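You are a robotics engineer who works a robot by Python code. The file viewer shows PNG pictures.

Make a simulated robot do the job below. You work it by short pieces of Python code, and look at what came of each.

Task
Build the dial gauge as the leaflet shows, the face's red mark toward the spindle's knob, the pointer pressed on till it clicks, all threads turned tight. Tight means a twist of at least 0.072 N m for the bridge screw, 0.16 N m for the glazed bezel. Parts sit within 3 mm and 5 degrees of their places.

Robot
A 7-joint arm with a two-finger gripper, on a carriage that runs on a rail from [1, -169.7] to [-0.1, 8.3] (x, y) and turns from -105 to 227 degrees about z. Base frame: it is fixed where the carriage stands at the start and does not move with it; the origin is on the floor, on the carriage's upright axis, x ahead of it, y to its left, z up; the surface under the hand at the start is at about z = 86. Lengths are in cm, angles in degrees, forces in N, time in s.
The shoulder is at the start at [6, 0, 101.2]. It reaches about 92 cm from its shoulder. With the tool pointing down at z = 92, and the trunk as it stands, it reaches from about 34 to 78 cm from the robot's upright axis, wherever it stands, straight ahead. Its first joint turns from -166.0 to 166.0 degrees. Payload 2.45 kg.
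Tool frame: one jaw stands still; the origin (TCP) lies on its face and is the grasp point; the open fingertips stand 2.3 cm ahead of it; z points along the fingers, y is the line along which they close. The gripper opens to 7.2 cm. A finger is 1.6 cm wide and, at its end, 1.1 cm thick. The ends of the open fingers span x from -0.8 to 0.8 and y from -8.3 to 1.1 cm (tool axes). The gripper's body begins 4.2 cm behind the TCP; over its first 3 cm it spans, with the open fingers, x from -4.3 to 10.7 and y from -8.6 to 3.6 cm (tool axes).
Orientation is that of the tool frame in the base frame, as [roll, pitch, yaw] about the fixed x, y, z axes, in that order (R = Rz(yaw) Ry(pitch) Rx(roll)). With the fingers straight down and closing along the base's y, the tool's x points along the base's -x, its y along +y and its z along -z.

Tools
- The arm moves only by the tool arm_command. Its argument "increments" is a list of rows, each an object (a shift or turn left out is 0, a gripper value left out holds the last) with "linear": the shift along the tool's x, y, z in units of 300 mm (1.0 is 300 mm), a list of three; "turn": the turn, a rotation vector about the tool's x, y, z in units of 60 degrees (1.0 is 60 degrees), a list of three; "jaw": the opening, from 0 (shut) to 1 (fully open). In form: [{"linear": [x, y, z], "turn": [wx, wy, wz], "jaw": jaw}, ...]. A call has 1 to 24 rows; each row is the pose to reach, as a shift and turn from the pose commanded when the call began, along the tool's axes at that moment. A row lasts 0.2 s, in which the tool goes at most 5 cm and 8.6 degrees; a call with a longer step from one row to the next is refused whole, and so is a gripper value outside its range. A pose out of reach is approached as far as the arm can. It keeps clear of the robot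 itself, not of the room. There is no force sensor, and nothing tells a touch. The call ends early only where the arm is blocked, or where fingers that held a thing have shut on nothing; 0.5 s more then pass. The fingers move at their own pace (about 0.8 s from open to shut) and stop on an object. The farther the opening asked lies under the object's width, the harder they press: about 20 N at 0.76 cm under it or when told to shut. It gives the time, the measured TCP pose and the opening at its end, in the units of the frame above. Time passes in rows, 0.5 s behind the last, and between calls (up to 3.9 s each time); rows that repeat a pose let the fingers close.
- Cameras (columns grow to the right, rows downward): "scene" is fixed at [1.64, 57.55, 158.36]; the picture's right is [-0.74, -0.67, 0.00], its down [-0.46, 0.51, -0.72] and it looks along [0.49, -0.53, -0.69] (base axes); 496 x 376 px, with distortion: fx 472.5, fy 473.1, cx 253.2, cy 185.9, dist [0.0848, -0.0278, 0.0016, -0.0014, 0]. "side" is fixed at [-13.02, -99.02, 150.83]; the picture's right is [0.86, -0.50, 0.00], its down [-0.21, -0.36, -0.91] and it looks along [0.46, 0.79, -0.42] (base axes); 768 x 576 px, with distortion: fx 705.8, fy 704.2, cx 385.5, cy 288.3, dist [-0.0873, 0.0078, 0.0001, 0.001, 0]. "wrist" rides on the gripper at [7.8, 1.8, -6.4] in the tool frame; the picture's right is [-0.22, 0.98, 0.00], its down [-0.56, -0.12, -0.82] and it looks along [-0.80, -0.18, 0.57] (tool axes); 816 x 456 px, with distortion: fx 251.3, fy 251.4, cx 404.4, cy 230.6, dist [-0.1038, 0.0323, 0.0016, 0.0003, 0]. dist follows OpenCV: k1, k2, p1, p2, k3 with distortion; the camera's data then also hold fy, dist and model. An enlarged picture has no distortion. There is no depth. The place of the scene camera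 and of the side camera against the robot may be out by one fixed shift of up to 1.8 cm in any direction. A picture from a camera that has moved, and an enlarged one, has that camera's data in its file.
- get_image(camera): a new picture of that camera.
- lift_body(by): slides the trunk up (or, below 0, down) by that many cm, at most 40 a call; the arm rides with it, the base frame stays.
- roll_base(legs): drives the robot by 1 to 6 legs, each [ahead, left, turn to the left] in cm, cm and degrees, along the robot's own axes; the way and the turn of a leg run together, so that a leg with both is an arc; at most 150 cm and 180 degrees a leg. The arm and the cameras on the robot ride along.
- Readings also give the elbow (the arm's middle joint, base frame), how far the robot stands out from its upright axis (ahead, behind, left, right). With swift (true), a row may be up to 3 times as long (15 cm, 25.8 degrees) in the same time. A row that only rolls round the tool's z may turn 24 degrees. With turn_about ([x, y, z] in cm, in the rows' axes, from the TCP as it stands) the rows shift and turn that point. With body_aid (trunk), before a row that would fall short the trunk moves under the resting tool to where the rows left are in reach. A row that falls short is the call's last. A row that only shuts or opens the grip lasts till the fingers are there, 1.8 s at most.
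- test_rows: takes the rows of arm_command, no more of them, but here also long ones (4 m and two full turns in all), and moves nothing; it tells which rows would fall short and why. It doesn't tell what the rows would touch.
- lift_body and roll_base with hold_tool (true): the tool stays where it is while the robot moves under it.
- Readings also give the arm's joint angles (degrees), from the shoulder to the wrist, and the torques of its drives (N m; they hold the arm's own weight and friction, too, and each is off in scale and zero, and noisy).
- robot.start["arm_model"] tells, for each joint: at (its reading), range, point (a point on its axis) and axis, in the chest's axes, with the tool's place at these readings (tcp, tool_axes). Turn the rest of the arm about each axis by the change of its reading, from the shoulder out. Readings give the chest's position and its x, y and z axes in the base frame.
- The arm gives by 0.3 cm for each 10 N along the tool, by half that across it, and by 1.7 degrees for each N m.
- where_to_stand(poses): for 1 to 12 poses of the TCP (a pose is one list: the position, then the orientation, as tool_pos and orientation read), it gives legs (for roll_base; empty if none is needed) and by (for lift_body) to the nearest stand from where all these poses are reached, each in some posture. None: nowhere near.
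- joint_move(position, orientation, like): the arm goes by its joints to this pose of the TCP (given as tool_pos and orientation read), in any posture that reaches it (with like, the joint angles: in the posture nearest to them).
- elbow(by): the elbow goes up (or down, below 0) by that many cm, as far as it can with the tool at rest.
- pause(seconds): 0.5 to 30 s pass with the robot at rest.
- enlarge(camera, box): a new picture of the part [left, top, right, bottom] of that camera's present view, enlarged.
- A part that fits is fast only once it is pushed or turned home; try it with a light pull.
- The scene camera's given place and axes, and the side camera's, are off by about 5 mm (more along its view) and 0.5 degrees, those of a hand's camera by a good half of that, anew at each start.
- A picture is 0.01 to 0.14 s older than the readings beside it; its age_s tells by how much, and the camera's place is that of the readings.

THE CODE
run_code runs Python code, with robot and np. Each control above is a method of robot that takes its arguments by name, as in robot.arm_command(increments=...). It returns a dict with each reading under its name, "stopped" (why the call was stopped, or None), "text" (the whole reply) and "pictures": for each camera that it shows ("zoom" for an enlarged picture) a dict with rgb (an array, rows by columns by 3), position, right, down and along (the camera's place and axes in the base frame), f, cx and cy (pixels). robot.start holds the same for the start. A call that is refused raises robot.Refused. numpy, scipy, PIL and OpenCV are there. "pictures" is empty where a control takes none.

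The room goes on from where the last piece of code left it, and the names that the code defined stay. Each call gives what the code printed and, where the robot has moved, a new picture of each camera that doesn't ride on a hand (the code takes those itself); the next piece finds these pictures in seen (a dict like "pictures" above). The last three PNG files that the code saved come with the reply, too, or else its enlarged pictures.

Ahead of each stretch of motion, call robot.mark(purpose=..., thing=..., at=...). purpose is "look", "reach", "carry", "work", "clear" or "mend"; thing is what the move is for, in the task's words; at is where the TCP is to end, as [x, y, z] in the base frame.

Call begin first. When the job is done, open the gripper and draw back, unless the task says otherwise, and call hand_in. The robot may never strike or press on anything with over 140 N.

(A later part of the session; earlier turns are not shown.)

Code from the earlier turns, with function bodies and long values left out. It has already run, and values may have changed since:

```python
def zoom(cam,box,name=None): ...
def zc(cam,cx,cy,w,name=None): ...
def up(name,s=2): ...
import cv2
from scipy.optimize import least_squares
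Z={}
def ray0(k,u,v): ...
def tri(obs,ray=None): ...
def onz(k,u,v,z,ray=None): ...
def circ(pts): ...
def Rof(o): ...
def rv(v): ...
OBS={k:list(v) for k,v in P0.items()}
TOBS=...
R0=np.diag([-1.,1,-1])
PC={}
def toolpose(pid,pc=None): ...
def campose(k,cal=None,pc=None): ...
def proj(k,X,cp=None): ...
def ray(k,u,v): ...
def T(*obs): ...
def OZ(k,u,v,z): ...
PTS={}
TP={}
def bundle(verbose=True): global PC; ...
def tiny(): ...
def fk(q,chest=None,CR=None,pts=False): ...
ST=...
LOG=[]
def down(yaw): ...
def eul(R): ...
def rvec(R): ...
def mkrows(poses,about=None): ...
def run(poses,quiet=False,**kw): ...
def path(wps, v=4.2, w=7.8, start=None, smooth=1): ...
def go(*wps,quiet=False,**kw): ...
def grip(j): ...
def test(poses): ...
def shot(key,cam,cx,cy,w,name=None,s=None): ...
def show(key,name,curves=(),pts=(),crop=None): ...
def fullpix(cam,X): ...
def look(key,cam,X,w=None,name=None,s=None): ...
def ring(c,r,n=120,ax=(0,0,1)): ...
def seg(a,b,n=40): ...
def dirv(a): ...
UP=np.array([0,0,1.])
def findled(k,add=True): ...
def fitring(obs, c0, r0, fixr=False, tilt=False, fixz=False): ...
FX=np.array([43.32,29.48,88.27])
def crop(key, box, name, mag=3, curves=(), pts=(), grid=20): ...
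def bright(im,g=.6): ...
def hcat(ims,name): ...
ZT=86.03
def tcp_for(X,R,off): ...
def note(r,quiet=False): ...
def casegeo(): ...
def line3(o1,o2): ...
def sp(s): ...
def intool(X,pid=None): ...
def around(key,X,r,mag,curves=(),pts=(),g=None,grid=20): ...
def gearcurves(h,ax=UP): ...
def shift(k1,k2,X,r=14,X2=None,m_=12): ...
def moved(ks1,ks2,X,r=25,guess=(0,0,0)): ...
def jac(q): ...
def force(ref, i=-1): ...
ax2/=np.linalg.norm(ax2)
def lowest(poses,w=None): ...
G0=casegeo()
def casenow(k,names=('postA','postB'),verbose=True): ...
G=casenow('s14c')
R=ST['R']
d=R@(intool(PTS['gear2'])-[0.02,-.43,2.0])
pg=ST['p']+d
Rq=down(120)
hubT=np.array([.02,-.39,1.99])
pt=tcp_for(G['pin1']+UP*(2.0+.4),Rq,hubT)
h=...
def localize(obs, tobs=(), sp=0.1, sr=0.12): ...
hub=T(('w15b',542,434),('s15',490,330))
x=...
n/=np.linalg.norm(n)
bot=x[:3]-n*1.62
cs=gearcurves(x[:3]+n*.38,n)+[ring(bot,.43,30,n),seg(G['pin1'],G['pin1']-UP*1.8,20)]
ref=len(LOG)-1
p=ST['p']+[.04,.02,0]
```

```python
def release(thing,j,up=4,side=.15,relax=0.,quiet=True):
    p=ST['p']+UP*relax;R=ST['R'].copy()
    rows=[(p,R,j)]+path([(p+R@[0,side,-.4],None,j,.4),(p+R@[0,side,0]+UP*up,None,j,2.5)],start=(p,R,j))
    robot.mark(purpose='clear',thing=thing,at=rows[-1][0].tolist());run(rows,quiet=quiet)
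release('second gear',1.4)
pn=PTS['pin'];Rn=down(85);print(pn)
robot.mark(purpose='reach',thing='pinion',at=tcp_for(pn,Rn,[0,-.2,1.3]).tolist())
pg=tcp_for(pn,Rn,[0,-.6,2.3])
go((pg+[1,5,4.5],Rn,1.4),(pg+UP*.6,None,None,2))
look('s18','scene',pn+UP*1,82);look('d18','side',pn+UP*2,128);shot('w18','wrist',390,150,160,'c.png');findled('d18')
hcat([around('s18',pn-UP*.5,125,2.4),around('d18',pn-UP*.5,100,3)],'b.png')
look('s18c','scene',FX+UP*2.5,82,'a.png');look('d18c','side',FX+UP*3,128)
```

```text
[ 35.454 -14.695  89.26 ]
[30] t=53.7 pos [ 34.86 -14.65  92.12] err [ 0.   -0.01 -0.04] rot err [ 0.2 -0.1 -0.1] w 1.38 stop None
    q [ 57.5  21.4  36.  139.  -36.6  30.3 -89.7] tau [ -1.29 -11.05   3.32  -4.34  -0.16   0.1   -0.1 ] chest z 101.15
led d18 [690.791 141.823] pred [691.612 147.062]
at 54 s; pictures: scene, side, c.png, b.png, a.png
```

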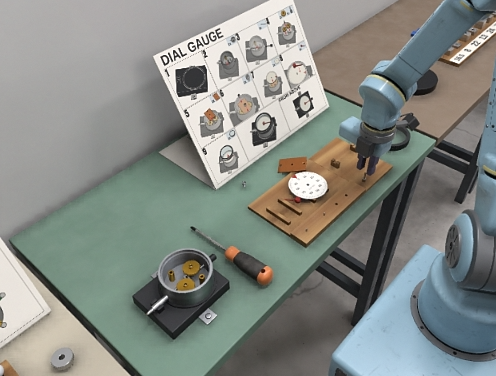

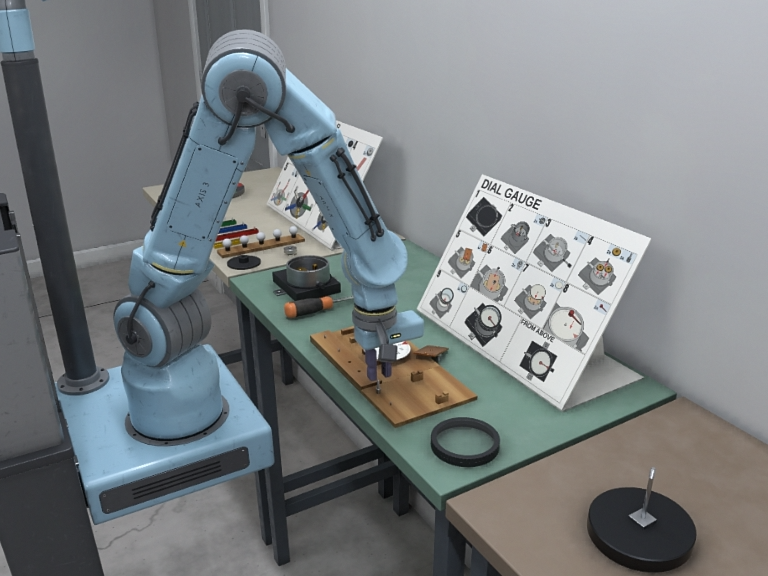

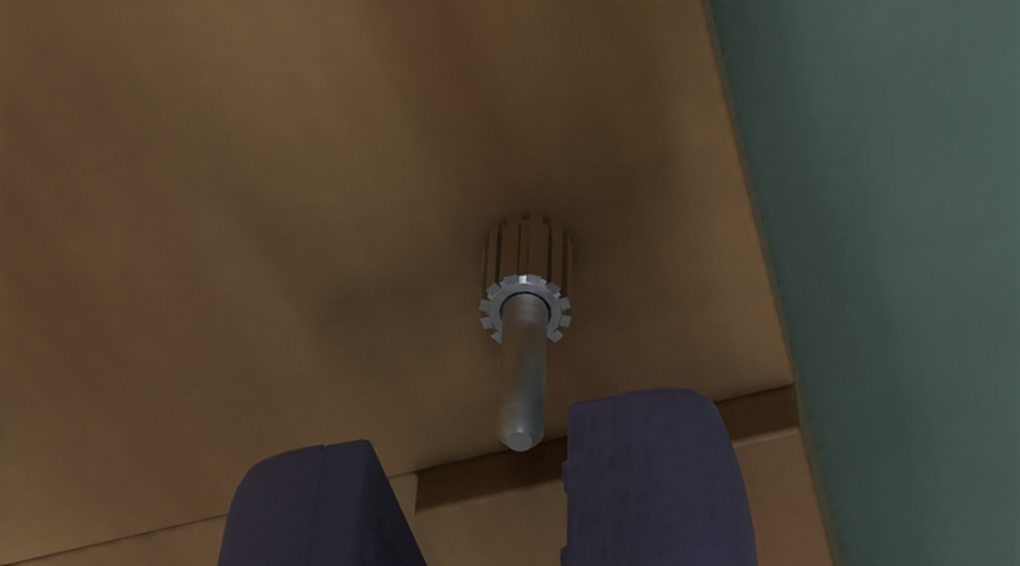

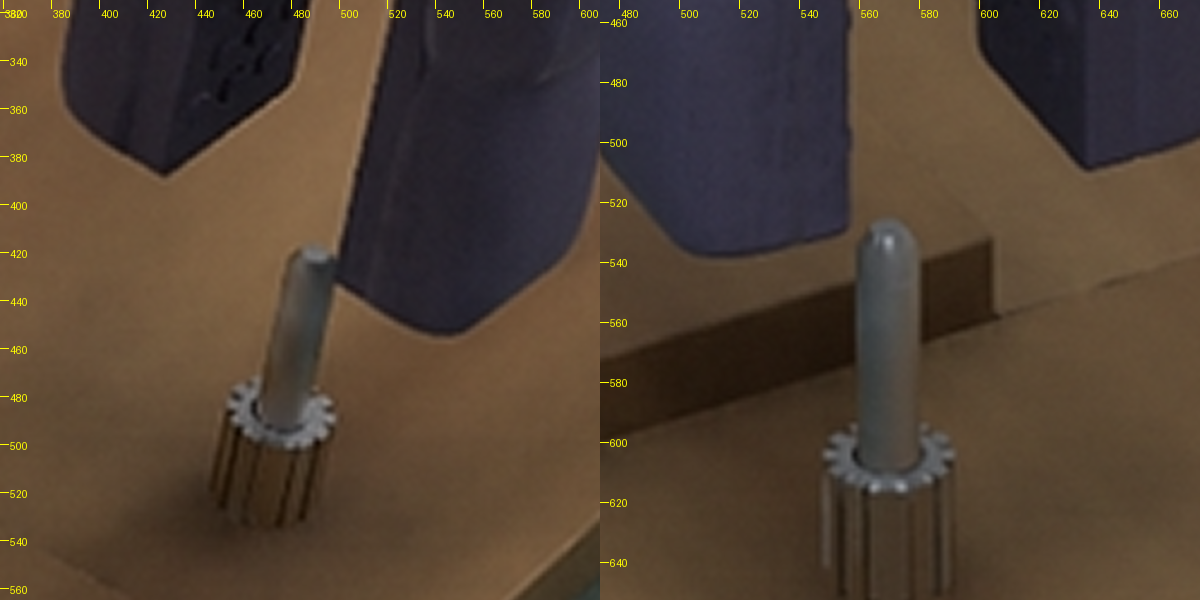

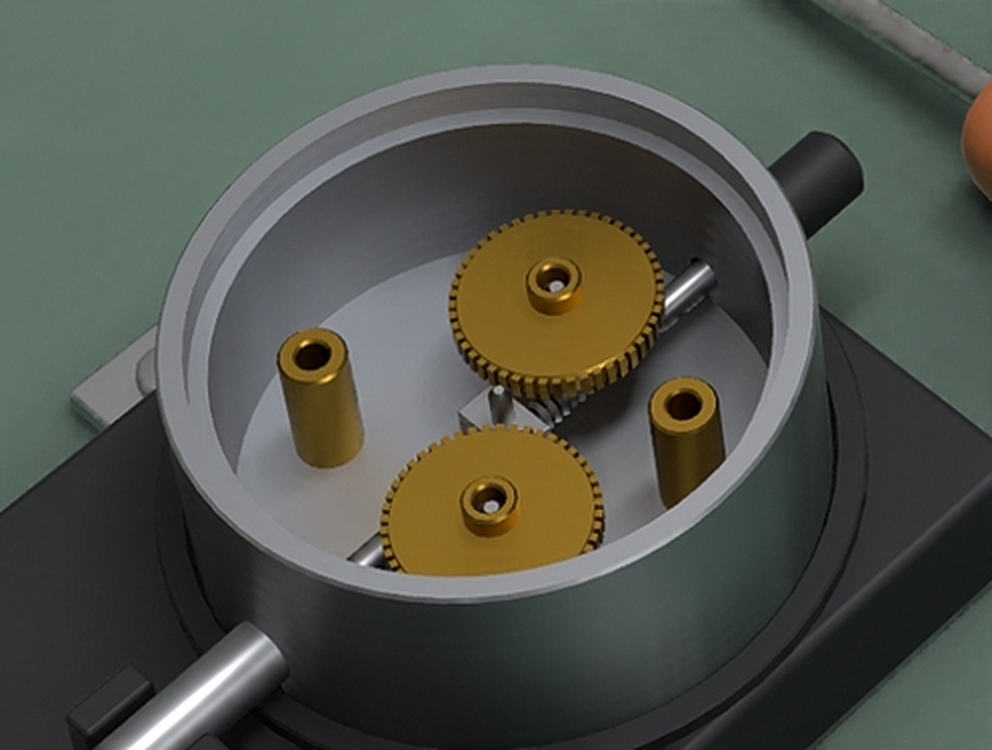

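```python
OBS['pin']=[('w18',519,441),('s18',489.5,421),('d18',569,527.5),('w4',973,543)]
TOBS['f+']+=[('d18',556,529),('w18',569,405)];TOBS['f-']+=[('s18',497,432)]
bundle(False);G0=casegeo();G=casenow('s18c')
top=PTS['pin'];print(top,intool(top),PC[ST['pid']]);print('teeth top',T(('w18',525,311),('s18',476,486),('d18',569.5,605)),'base',T(('w18',528,243),('s18',469,518)))
R=ST['R'];d=R@(intool(top)-[0.0,-.21,1.3]);pg=ST['p']+d
go((pg+R@[0,.15,-.6],None,None,.7),(pg,None,None,.35))
grip(0)
Rq=down(80);topT=np.array([0,-.19,1.3]);LP=2.45
pt=tcp_for(G['pinC']+UP*(LP+.45),Rq,topT)
robot.mark(purpose='carry',thing='pinion',at=(pt-UP*1.1).tolist())
if ST['r']['gripper_width']>.15:
    go((pg+UP*1,None,None,.6),(pg+UP*5+[1,4,0],None,None,3.5),(pt+UP*3.2+[-.5,-4,0],Rq,None),(pt+UP*2,Rq,None,2.5),(pt,None,None,1.2))
    look('s19','scene',G['pinC']+UP*1,82);look('d19','side',G['pinC']+UP*3,128);shot('w19','wrist',400,140,200,'b.png')
    pc,Rc=toolpose(ST['pid']);h=pc+Rc@topT;print(h,G['pinC'])
    cs=[ring(h-UP*1.55,.41,24),ring(h-UP*LP,.41,24)]
    hcat([around('s19',h-UP*1.5,125,2.4,cs),around('d19',h-UP*1,75,4,cs,g=.6)],'c.png')
```

```text
ring [43.274 29.539 92.135  4.586 -0.    -0.   ] rms 0.008
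postB [45.542 30.986 90.765]
postA [41.016 28.09  90.765]
pinC [43.279 29.526 90.482]
pin1 [41.933 30.919 90.41 ]
pin2 [44.04  27.734 90.41 ]
rim [43.274 29.539 92.135]
hin [43.325 25.612 89.28 ]
hfar [43.255 33.498 89.28 ]
bush [43.369 24.336 89.28 ]
   postA 0.98 [ 0.05 -0.07  0.  ]
   postB 0.98 [ 0.037 -0.026  0.   ]
[ 35.406 -14.637  89.26 ] [-0.041 -0.538  2.909] [ 0.     0.012  0.047 -0.034  0.    -0.004]
teeth top (array([ 35.393, -14.666,  87.668]), [0.009, 0.013, 0.016]) base (array([ 35.396, -14.719,  86.832]), [0.032, 0.032])
[31] t=55.0 pos [ 35.24 -14.72  90.54] err [ 0.05 -0.09 -0.01] rot err [ 0.1 -0.1 -0. ] w 1.38 stop None
    q [ 53.9  23.8  32.4 139.3 -39.7  27.2 -85.3] tau [ -1.15 -11.35   3.51  -4.04  -0.09   0.1   -0.14] chest z 101.15
[32] t=55.8 pos [ 35.24 -14.71  90.55] err [ 0.05 -0.08 -0.  ] rot err [ 0.1 -0.2 -0. ] w 0.37 stop None
    q [ 53.9  23.8  32.4 139.3 -39.7  27.2 -85.2] tau [ -0.88 -11.14   3.48  -3.99  -0.08   0.1   -0.13] chest z 101.15
[33] t=59.6 pos [43.11 29.55 94.59] err [-0.02  0.04 -0.09] rot err [-0.1  0.  -0.1] w 0.37 stop None
    q [-10.9  34.6  38.1 109.6 -43.5  53.4 -28.8] tau [ -0.92 -17.05   5.28  -5.94  -0.1    0.29  -0.24] chest z 101.16
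[43.297 29.514 93.29 ] [43.322 29.478 90.482]
at 60 s; pictures: scene, side, b.png, c.png
```

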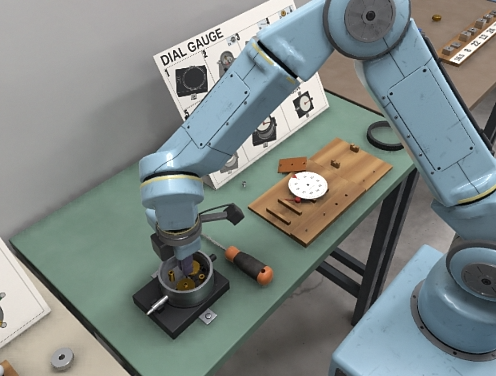

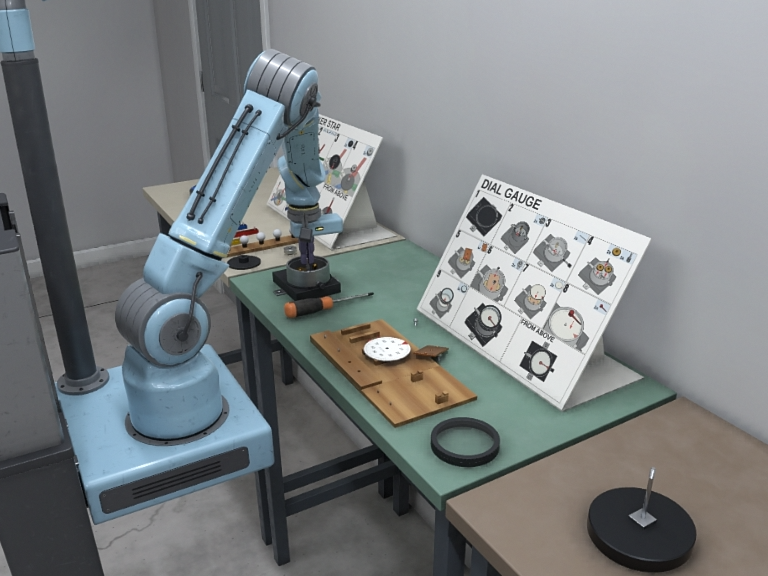

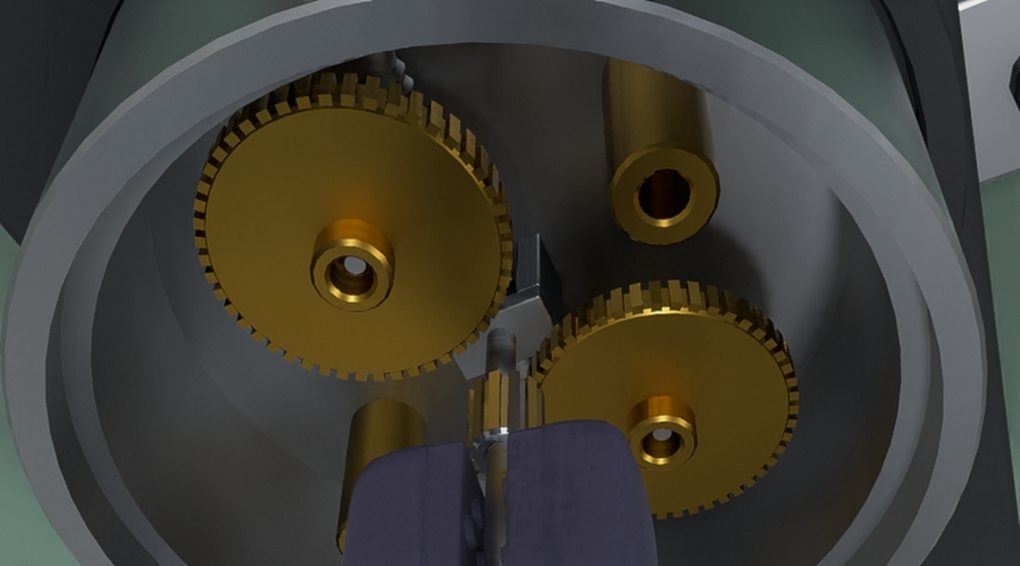

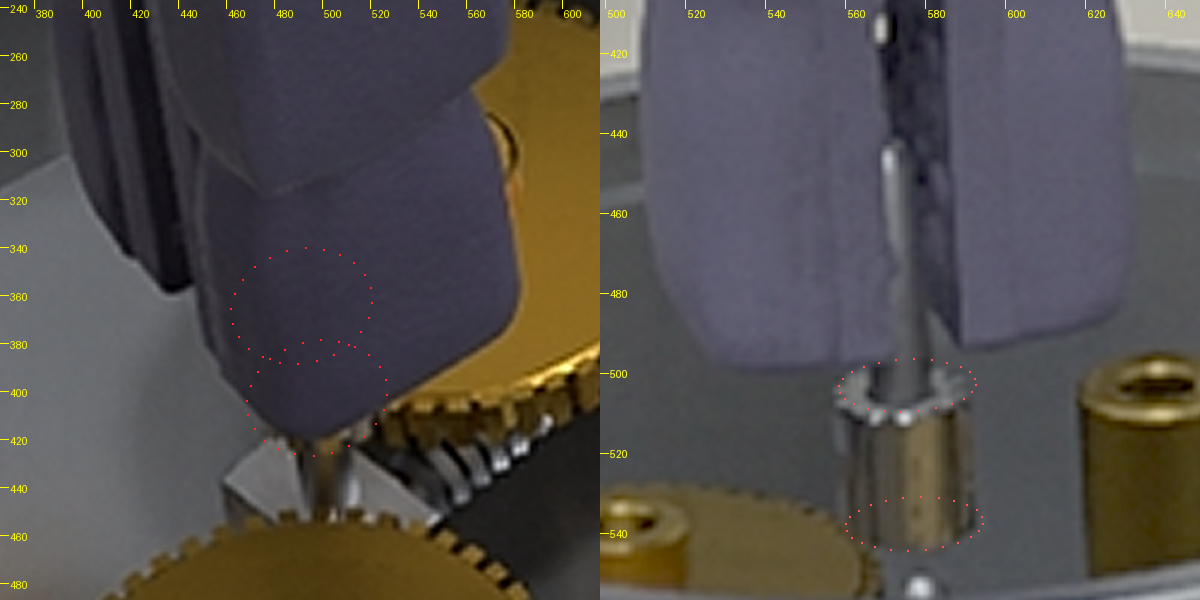

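```python
localize([('w19',G['postA'],665,194),('w19',G['pin2'],355,265),('w19',G['pin1'],662.5,433.5)],[('d19',TP['f+'],571,496)])
pc,Rc=toolpose(ST['pid']);h=pc+Rc@topT;print(h,h-G['pinC'])
cs=[ring(h-UP*1.57,.41,24),ring(h-UP*LP,.41,24),seg(G['pinC'],G['pinC']-UP*.6,8),ring(G['pinC']-UP*.6,.16,12)]
hcat([around('w19',h-UP*2.2,100,3,cs,g=.7),around('s19',h-UP*2.2,75,4,cs,g=.7),around('d19',h-UP*2,50,5,cs,g=.6)],'c.png')
```

```text
loc [ 0.009 -0.05  -0.037 -0.063  0.026 -0.059] res [ 0.   2.7 -0.6 -1.8 -0.4 -1.7  1.5  0.9] vs cmd [-0.015 -0.01  -0.129]
[43.305 29.463 93.252] [-0.017 -0.015  2.771]
at 60 s; pictures: c.png
```

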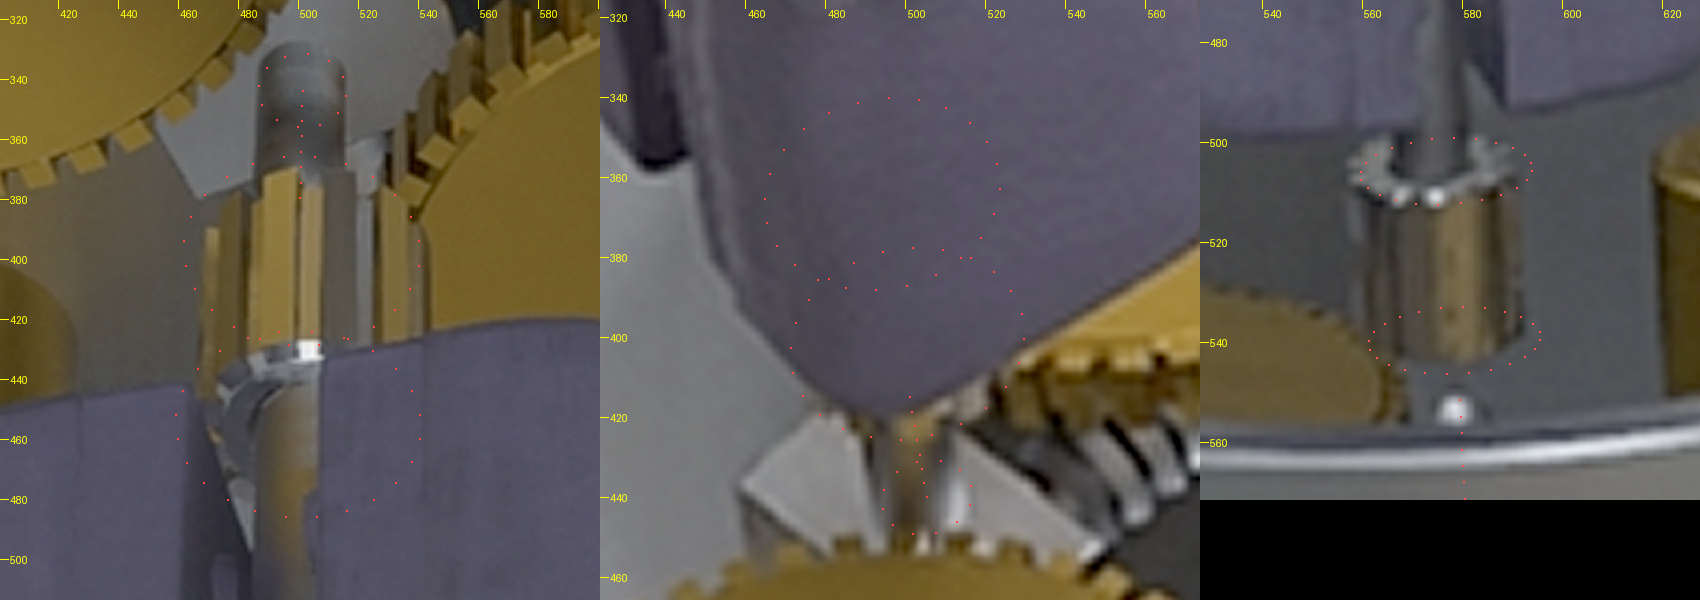

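```python
ref=len(LOG)-1;p=ST['p']+[.055,.005,0]
go((p-UP*.15,None,None,.15),(p-UP*1.02,None,None,.2));print(force(ref))
look('d20','side',G['pinC']+UP*3,128);shot('w20','wrist',400,140,200,'b.png')
d,mx=shift('d19','d20',h-UP*.2,20,h-UP*1.2);print(d,mx)
around('d20',h-UP*1.7,75,4,g=.6).save('c.png')
```

```text
[34] t=61.3 pos [43.24 29.5  93.61] err [ 0.05 -0.02 -0.05] rot err [-0.  -0.  -0.1] w 0.37 stop None
    q [-11.4  35.5  37.4 109.9 -44.   52.  -27.8] tau [ -1.01 -16.64   4.98  -5.58  -0.2    0.12  -0.1 ] chest z 101.16
[-0.6 -0.3  2. ]
[ 3.833 36.866] 0.9592269659042358
at 61 s; pictures: scene, side, b.png, c.png
```

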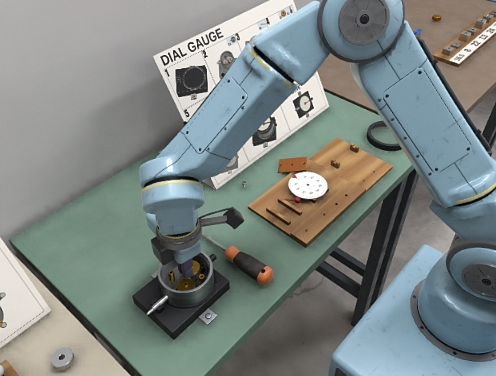

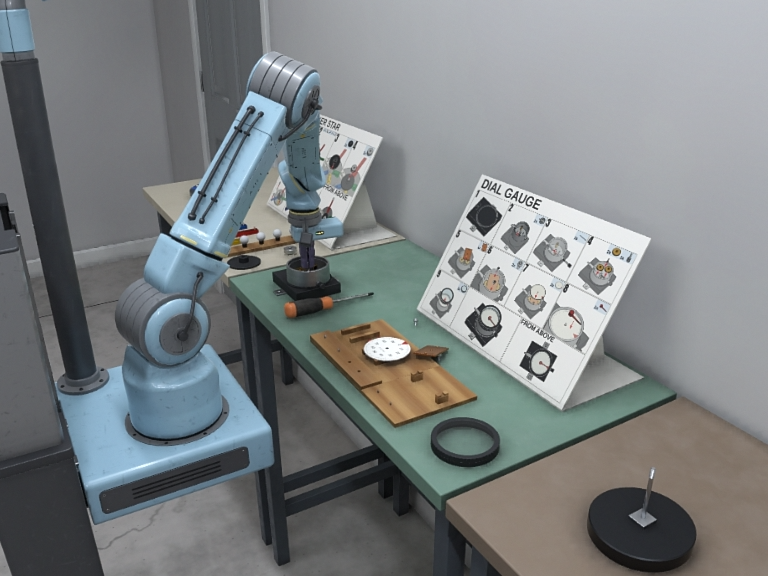

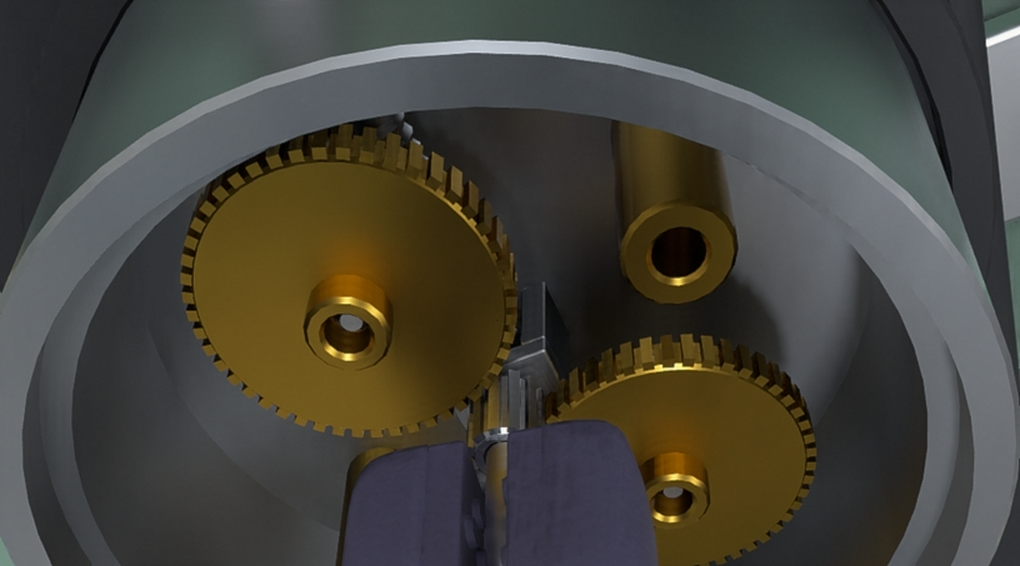

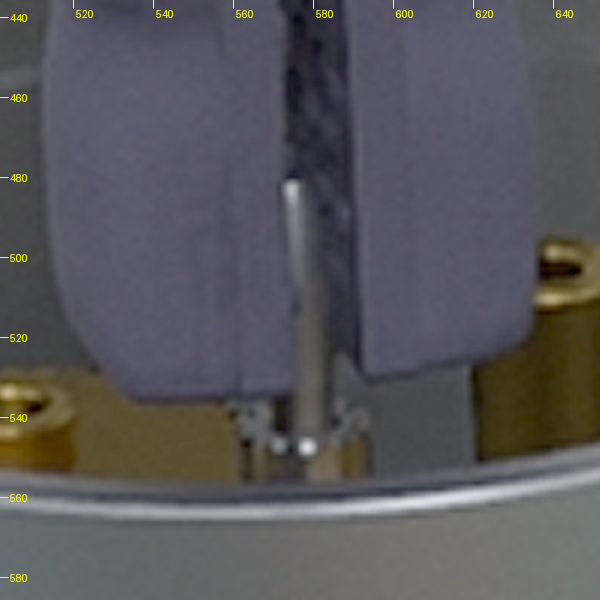

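```python
BC=[T(('s_br',549,63),('d_face',1101,457),('w0_a',339,527)),T(('s_br',528,221),('d_face',914,432),('w0_a',462,441)),T(('s_br',865,194),('d_face',787,495),('w0_a',427,326)),T(('s_br',879,32),('d_face',981,521),('w0_a',287,432))]
for b in BC: print(b)
BC=np.array([b[0] for b in BC]);bl=(BC[0]+BC[1]-BC[2]-BC[3])/2;bw=(BC[1]+BC[2]-BC[0]-BC[3])/2
print('L,W',np.linalg.norm(bl),np.linalg.norm(bw),BC.mean(0),PTS['brc'],PTS['br1'],PTS['br2'],np.linalg.norm(PTS['br1']-PTS['br2']))
bl/=np.linalg.norm(bl);bn=np.cross(bl,bw);bn/=np.linalg.norm(bn);bw=np.cross(bn,bl);print(bl,bw,bn)
print('screw2 foot',OZ('d_face',1012,565,ZT),'screw1 foot',OZ('d_face',806,252,ZT),PTS['screw1'])
look('d21','side',PTS['brc'],128);look('s21','scene',PTS['brc'],82)
hcat([around('d21',PTS['brc'],180,2,g=.7,grid=40),around('d_face',PTS['screw1']-UP*.6,50,7)],'a.png')
for zz in (95,100,105): pass
print('leaflet',T(('s_tab',153,192),('d_face',815,106)),OZ('d4',1151,497,ZT))
```

```text
(array([53.839, -8.123, 86.704]), [0.006, 0.018, 0.024])
(array([51.516, -4.746, 86.316]), [0.004, 0.033, 0.033])
(array([46.324, -8.05 , 87.942]), [0.026, 0.034, 0.019])
(array([ 48.616, -11.457,  88.355]), [0.029, 0.058, 0.072])
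L,W 6.389342347581418 4.12193446936575 [50.074 -8.094 87.329] [50.094 -8.077 87.367] [52.285 -6.667 86.675] [47.902 -9.481 88.081] 5.39463969918389
[ 0.815  0.519 -0.256] [-0.557  0.825 -0.098] [0.161 0.223 0.962]
screw2 foot [50.548 -9.818 86.03 ] screw1 foot [54.218  3.546 86.03 ] [54.174  3.471 87.335]
leaflet (array([57.803,  8.619, 86.633]), [0.145, 0.145]) [ 58.119 -25.216  86.03 ]
at 61 s; pictures: a.png
```

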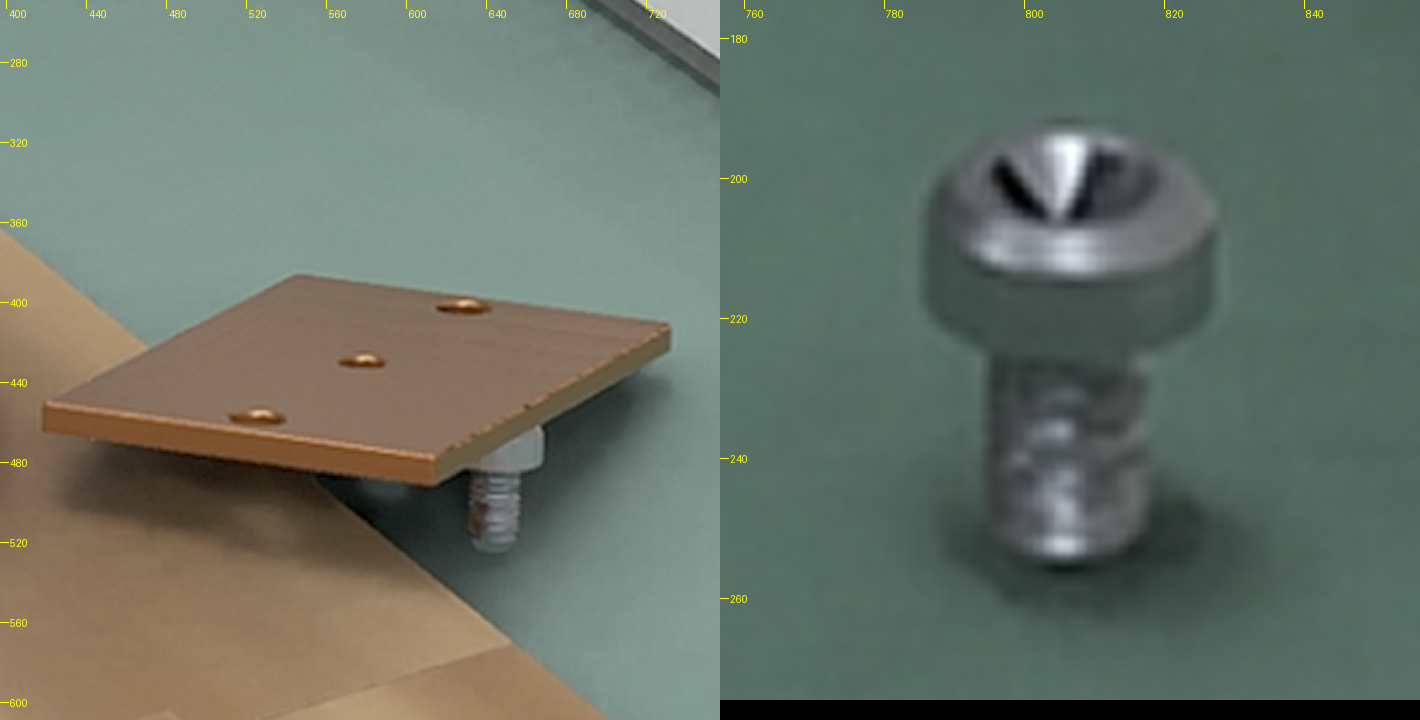

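```python
release('pinion',1.2,up=3)
Rb=np.c_[bl,bw,bn];bc=np.array([50.09,-8.08,87.35])
Rrel=rv([0,-10,0])@R0
Rg=Rb@Rrel;print('tool z',Rg[:,2])
tipc=bc+Rb@[-.5,2.06+.03,-.25]
pgB=tcp_for(tipc,Rg,[0,0,2.3])
print('corners',[(pgB+Rg@[x,y,2.3]).round(2) for x in(-.8,.8) for y in (0,1.1,-4.15)],PTS['tray1'][2],PTS['tray2'][2],PTS['facec'])
robot.mark(purpose='reach',thing='bridge',at=pgB.tolist())
pre=pgB+Rg@[0,.25,-1.3]
go((pre+[-1,4,5],Rg,5.2),(pre,None,None,2))
look('s22','scene',bc+UP*1,82,'a.png');look('d22','side',bc+UP*3,128);shot('w22','wrist',370,170,240,'c.png');findled('d22');findled('s22')
crop('d22',(250,300,900,750),'b.png',1.4,grid=50)
look('s22c','scene',FX+UP*2.5,82);look('d22c','side',FX+UP*3,128)
```

```text
tool z [-0.017 -0.129 -0.991]
corners [array([49.14, -6.23, 86.96]), array([48.53, -5.32, 86.86]), array([51.45, -9.65, 87.37]), array([47.81, -7.11, 87.1 ]), array([47.2 , -6.2 , 86.99]), array([ 50.12, -10.53,  87.51])] 86.77030346600796 86.80004794611229 [43.015 -4.55  88.036]
[36] t=65.8 pos [48.32 -5.96 90.58] err [-0.08  0.04  0.  ] rot err [0.1 0.3 0.3] w 5.22 stop None
    q [ 20.3  30.9  19.7 120.4 -41.7  40.9 -21.1] tau [ -1.51 -15.78   2.92  -4.8   -0.29   0.14  -0.09] chest z 101.14
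led d22 [469.963 168.478] pred [469.97  168.683]
at 66 s; pictures: scene, side, a.png, c.png, b.png
```

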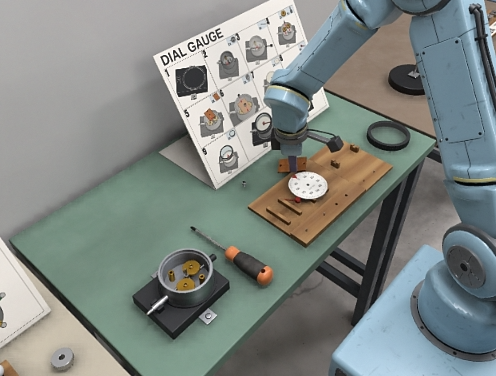

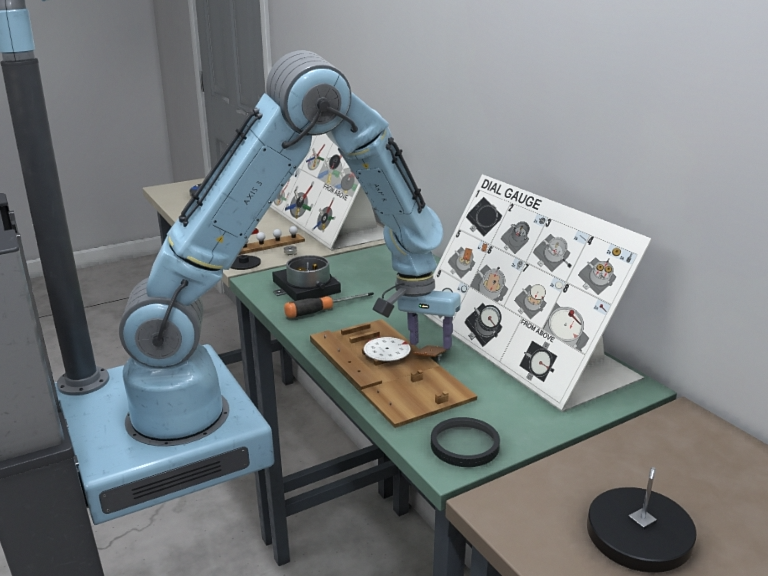

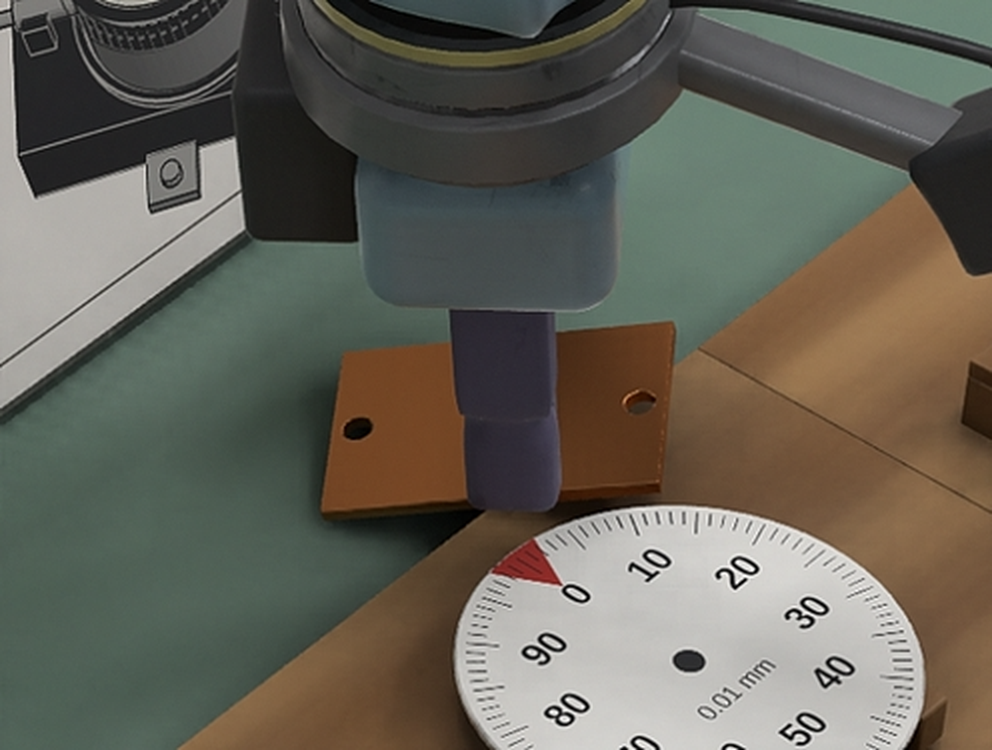

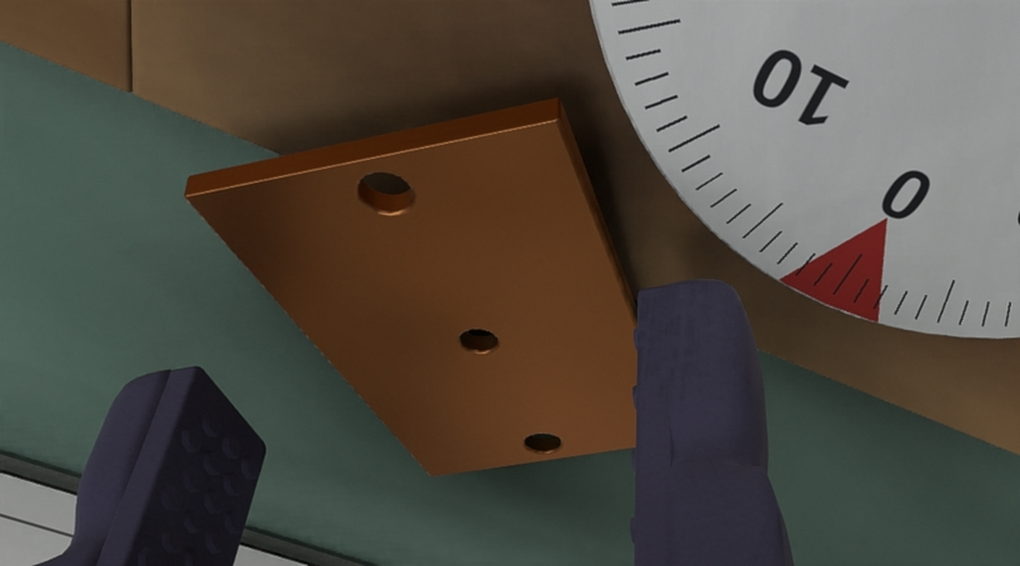

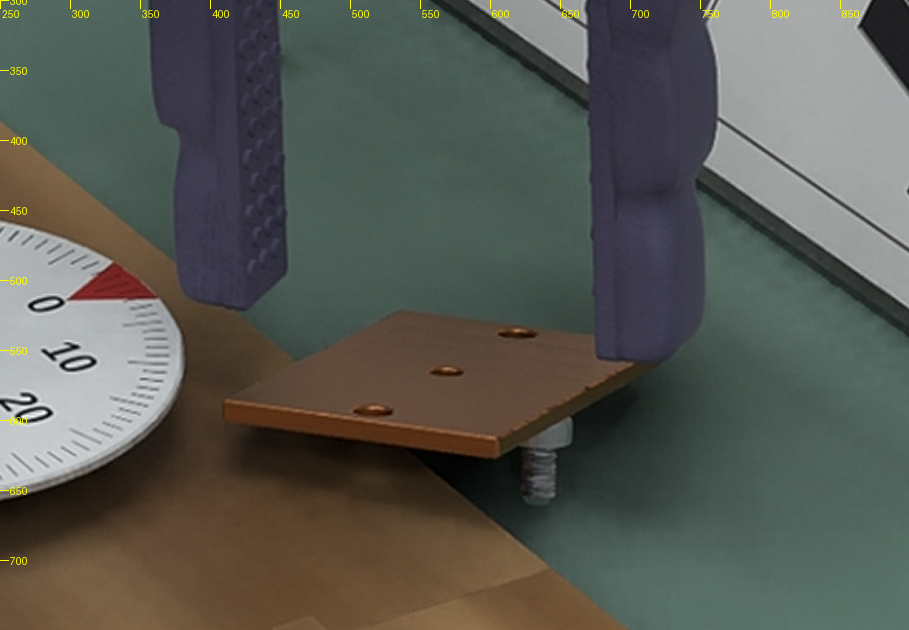

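```python
OBS['brc']+=[('w22',479,341),('d22',568,564.5)];OBS['br1']+=[('w22',542.5,443.5),('s22',357,428),('d22',619,537)];OBS['br2']+=[('w22',387,194),('s22',639,401),('d22',516,592.5)]
OBS['redtip']+=[('w22',886,218)]
OBS['bc0']=[('s_br',549,63),('d_face',1101,457),('w0_a',339,527),('w22',432,476)]
OBS['bc2']=[('s_br',865,194),('d_face',787,495),('w22',559,119),('d22',409,586)]
OBS['bc3']=[('s_br',879,32),('d_face',981,521),('w22',186,197),('d22',605,611)]
OBS['bc1']=[('s_br',528,221),('d_face',914,432),('w0_a',462,441),('d22',534,521)]
TOBS['f+']+=[('d22',424,520),('w22',639,292)];TOBS['f-']+=[('d22',455,494)]
bundle(False)
BC=np.array([PTS['bc%d'%i] for i in range(4)]);bl=(BC[0]+BC[1]-BC[2]-BC[3])/2;bw=(BC[1]+BC[2]-BC[0]-BC[3])/2
print('L,W',np.linalg.norm(bl),np.linalg.norm(bw),np.linalg.norm(BC[2]-BC[3]),BC.mean(0),PTS['brc'],np.linalg.norm(PTS['br1']-PTS['br2']),PC[ST['pid']])
Wb=np.linalg.norm(bw)
bl/=np.linalg.norm(bl);bn=np.cross(bl,bw);bn/=np.linalg.norm(bn);bw=np.cross(bn,bl);Rb=np.c_[bl,bw,bn];bc=BC.mean(0)
pc,Rc=toolpose(ST['pid']);print('rot diff',rvec(Rb@Rrel@Rc.T));print([intool(b) for b in BC])
tipc=bc+Rb@[-.5,Wb/2+.04,-.25];print(intool(tipc),[(tipc+Rc@[x,y,0]).round(2) for x in(-.8,.8) for y in (0,1.1)])
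print('tray edge',T(('w22',130,92),('s22',699,348),('d22',642,706)))
tiny()
```

```text
L,W 6.363253238142486 4.123775168856185 4.128360932092868 [50.089 -8.069 87.335] [50.091 -8.07  87.358] 5.394685984425686 [-0.007 -0.02   0.025  0.008  0.014 -0.046]
rot diff [-0.358 -0.329 -0.198]
[array([-3.756, -4.486,  4.017]), array([-3.721, -0.367,  4.023]), array([ 2.524, -0.327,  2.946]), array([ 2.533, -4.455,  2.896])]
[-0.078 -0.306  3.647] [array([49.13, -6.21, 86.94]), array([48.52, -5.3 , 86.84]), array([47.81, -7.1 , 87.08]), array([47.19, -6.19, 86.98])]
tray edge (array([ 48.803, -12.626,  86.842]), [0.013, 0.006, 0.016])
at 66 s; pictures: t.png
```

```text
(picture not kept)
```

```python
ref=len(LOG)-1;R=ST['R'];pg=ST['p']+R@[-.08,-.30,1.32];Rn=rv([-.3,-.2,-.15])@R
go((pg+R@[0,.12,-.5],Rn,4.7,.6),(pg,None,None,.25));print(force(ref))
look('d23','side',bc+UP*3,128);shot('w23','wrist',370,170,240);led=findled('d23',False)
def track(k1,k2,X,r=14,n=UP,m_=12):
    # find world point X (on a plane with normal n) of picture k1 in picture k2, through the plane's homography
    z1,z2=Z[k1],Z[k2];u2=proj(k2,X);s=z2['s'];N=r+m_
    src=np.array([[0,0],[8*N,0],[8*N,8*N],[0,8*N]],np.float32);d2=u2+(src-4*N)/4*s;W_=[]
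    for u,v in d2:
        p,d=ray(k2,u,v);W_.append(p+d*((X-p)@n)/(d@n))
    f=lambda z,d:cv2.warpPerspective(z['rgb'],cv2.getPerspectiveTransform(src,((d+.5)/z['s']-.5).astype(np.float32)),(8*N,8*N),flags=cv2.INTER_CUBIC|cv2.WARP_INVERSE_MAP)
    a=f(z1,proj(k1,np.array(W_)));b=f(z2,d2);m=cv2.matchTemplate(b,a[4*m_:-4*m_,4*m_:-4*m_],cv2.TM_CCOEFF_NORMED);_,mx,_,l=cv2.minMaxLoc(m)
    if mx<.8: print('weak',k2,mx)
    return (k2,X,*(u2+(np.array(l)-4*m_)/4*s))
localize([track('w22','w23',PTS['redtip'],25),track('w22','w23',PTS['br2'],30,bn),track('w22','w23',PTS['brc'],22,bn)],[('d23',TP['led'],*led)] if led is not None else [])
print(intool(tipc))
show('w23','a.png');crop('d23',(250,400,900,750),'b.png',1.4,grid=50)
```

```text
[37] t=67.1 pos [48.57 -6.27 89.23] err [-0.04  0.1  -0.06] rot err [ 0.   0.  -0.1] w 4.69 stop None
    q [ 19.2  32.4  18.1 120.3 -42.8  38.8 -18.8] tau [ -0.72 -16.52   3.19  -4.59  -0.14   0.31  -0.16] chest z 101.14
[ 1.4 -0.1 -2.1]
led d23 [486.436 229.614] pred [483.711 234.427]
loc [ 0.054  0.002  0.084 -0.008  0.028  0.015] res [ 0.2  0.  -0.5  0.6  0.3 -0.5 -0.2  0.1] vs cmd [0.013 0.106 0.023]
[0.14  0.006 2.337]
at 67 s; pictures: scene, side, a.png, b.png
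```

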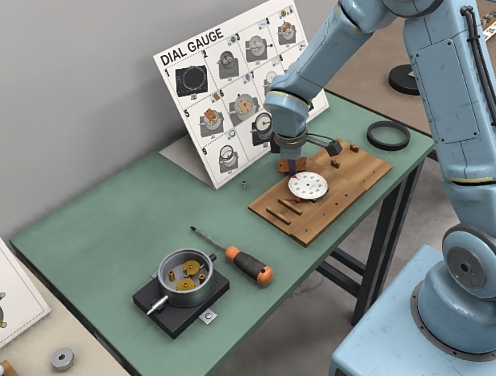

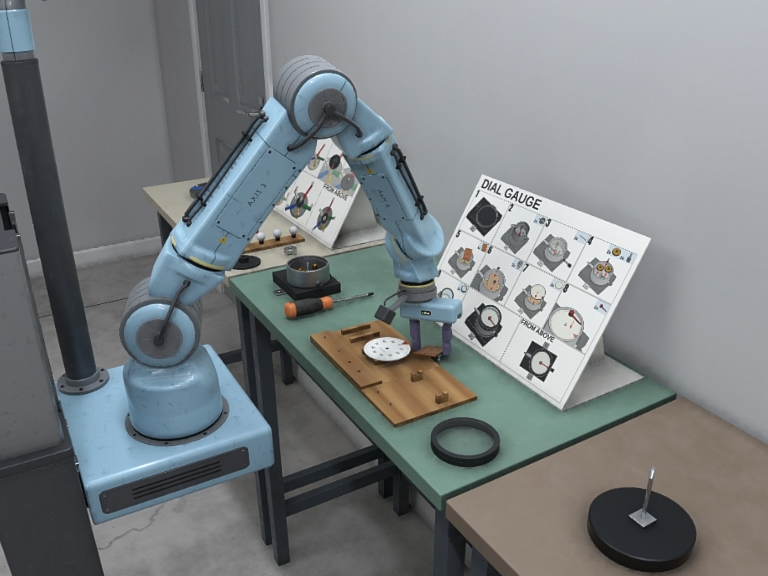

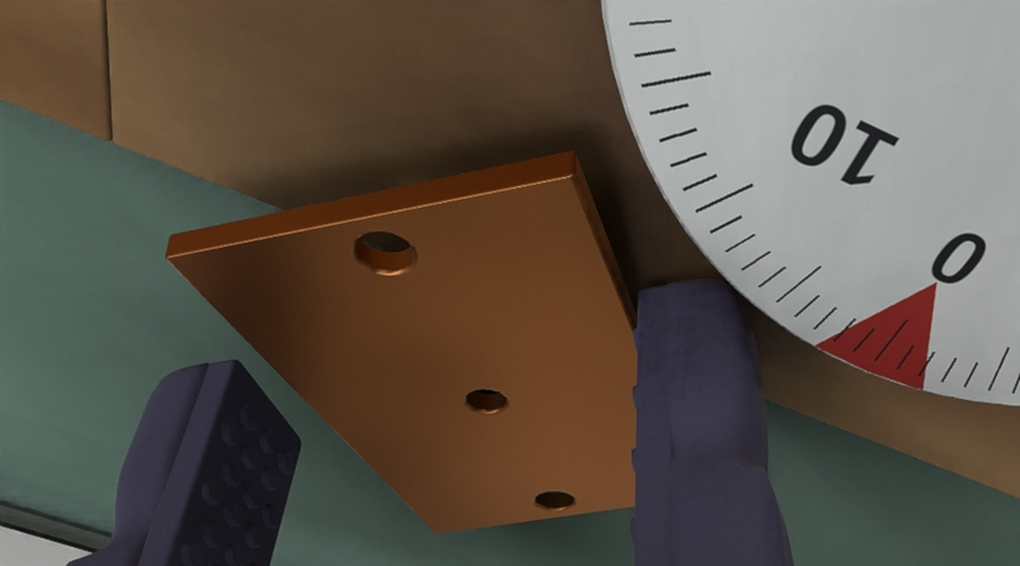

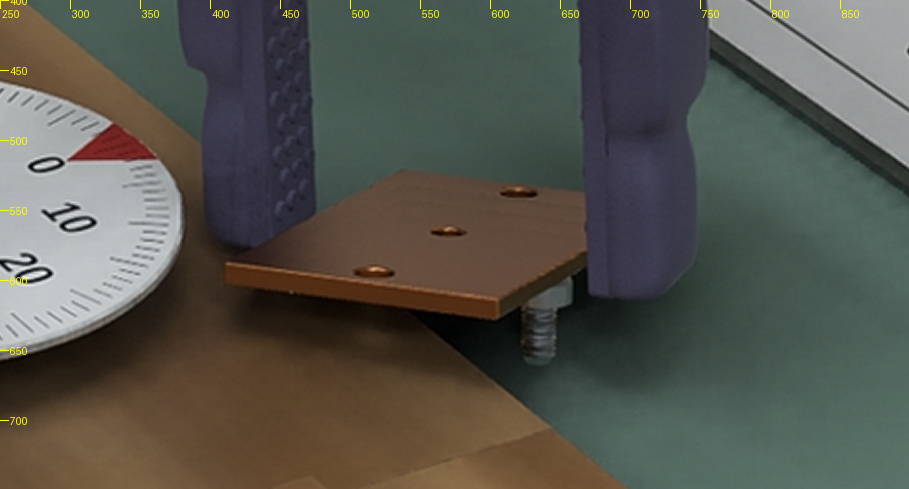

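```python
G0=casegeo();G=casenow('s22c')
pc,Rc=toolpose(ST['pid']);holeT=intool(PTS['brc'])+[0,.04,0];RbT=Rc.T@Rb;print(holeT,rvec(RbT@Rrel))
grip(3.2)
aB=np.degrees(np.arctan2(*(G['postB']-G['postA'])[1::-1]));print(aB)
Rq=rv([0,0,aB])@RbT.T;ptop=G['pinC'].copy();ptop[2]=92.32
pt=tcp_for(ptop+UP*(.3+.4),Rq,holeT)
robot.mark(purpose='carry',thing='bridge',at=(pt-UP*1.95).tolist())
if ST['r']['gripper_width']>3.8:
    p=ST['p'].copy()
    go((p+bn*.5,None,None,.3),(p+UP*5+[0,2,0],None,None,3),(pt+UP*3+[.5,-5,0],Rq,None),(pt+UP*1.5,Rq,None,2.5),(pt,None,None,1.))
    look('s24','scene',ptop,82,'a.png');look('d24','side',ptop+UP*3,128);shot('w24','wrist',370,170,240,'c.png');led=findled('d24',False)
    look('d24s','side',[52,-3,87],128)
    hcat([crop('d24',(300,380,850,750),None,1.5,grid=50),around('d24s',[50.5,-9.85,86.6],80,3)],'b.png')
```

```text
ring [43.276 29.544 92.13   4.586 -0.    -0.   ] rms 0.008
postB [45.544 30.991 90.76 ]
postA [41.017 28.095 90.76 ]
pinC [43.281 29.531 90.477]
pin1 [41.935 30.923 90.405]
pin2 [44.042 27.739 90.405]
rim [43.276 29.544 92.13 ]
hin [43.328 25.618 89.275]
hfar [43.258 33.505 89.275]
bush [43.372 24.343 89.275]
   postA 0.97 [ 0.05 -0.07  0.  ]
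   postB 0.98 [ 0.037 -0.026  0.   ]
[-0.406 -2.057  2.159] [-0.098  0.073 -0.307]
[38] t=67.7 pos [48.57 -6.27 89.23] err [-0.04  0.1  -0.06] rot err [ 0.   0.  -0.1] w 4.15 stop None
    q [ 19.2  32.4  18.1 120.3 -42.8  38.8 -18.8] tau [ -0.88 -15.75   3.24  -4.98  -0.21   0.28  -0.16] chest z 101.14
33.08309996443693
[39] t=71.4 pos [41.66 30.83 95.05] err [ 0.1   0.04 -0.02] rot err [-0.1  0.   0.2] w 4.15 stop None
    q [-21.   27.8  26.5 116.6 -37.1  36.1  24.8] tau [ -1.49 -14.98   3.42  -5.84  -0.31   0.    -0.13] chest z 101.13
led d24 [462.372 287.501] pred [468.66  282.849]
at 71 s; pictures: scene, side, a.png, c.png, b.png
```

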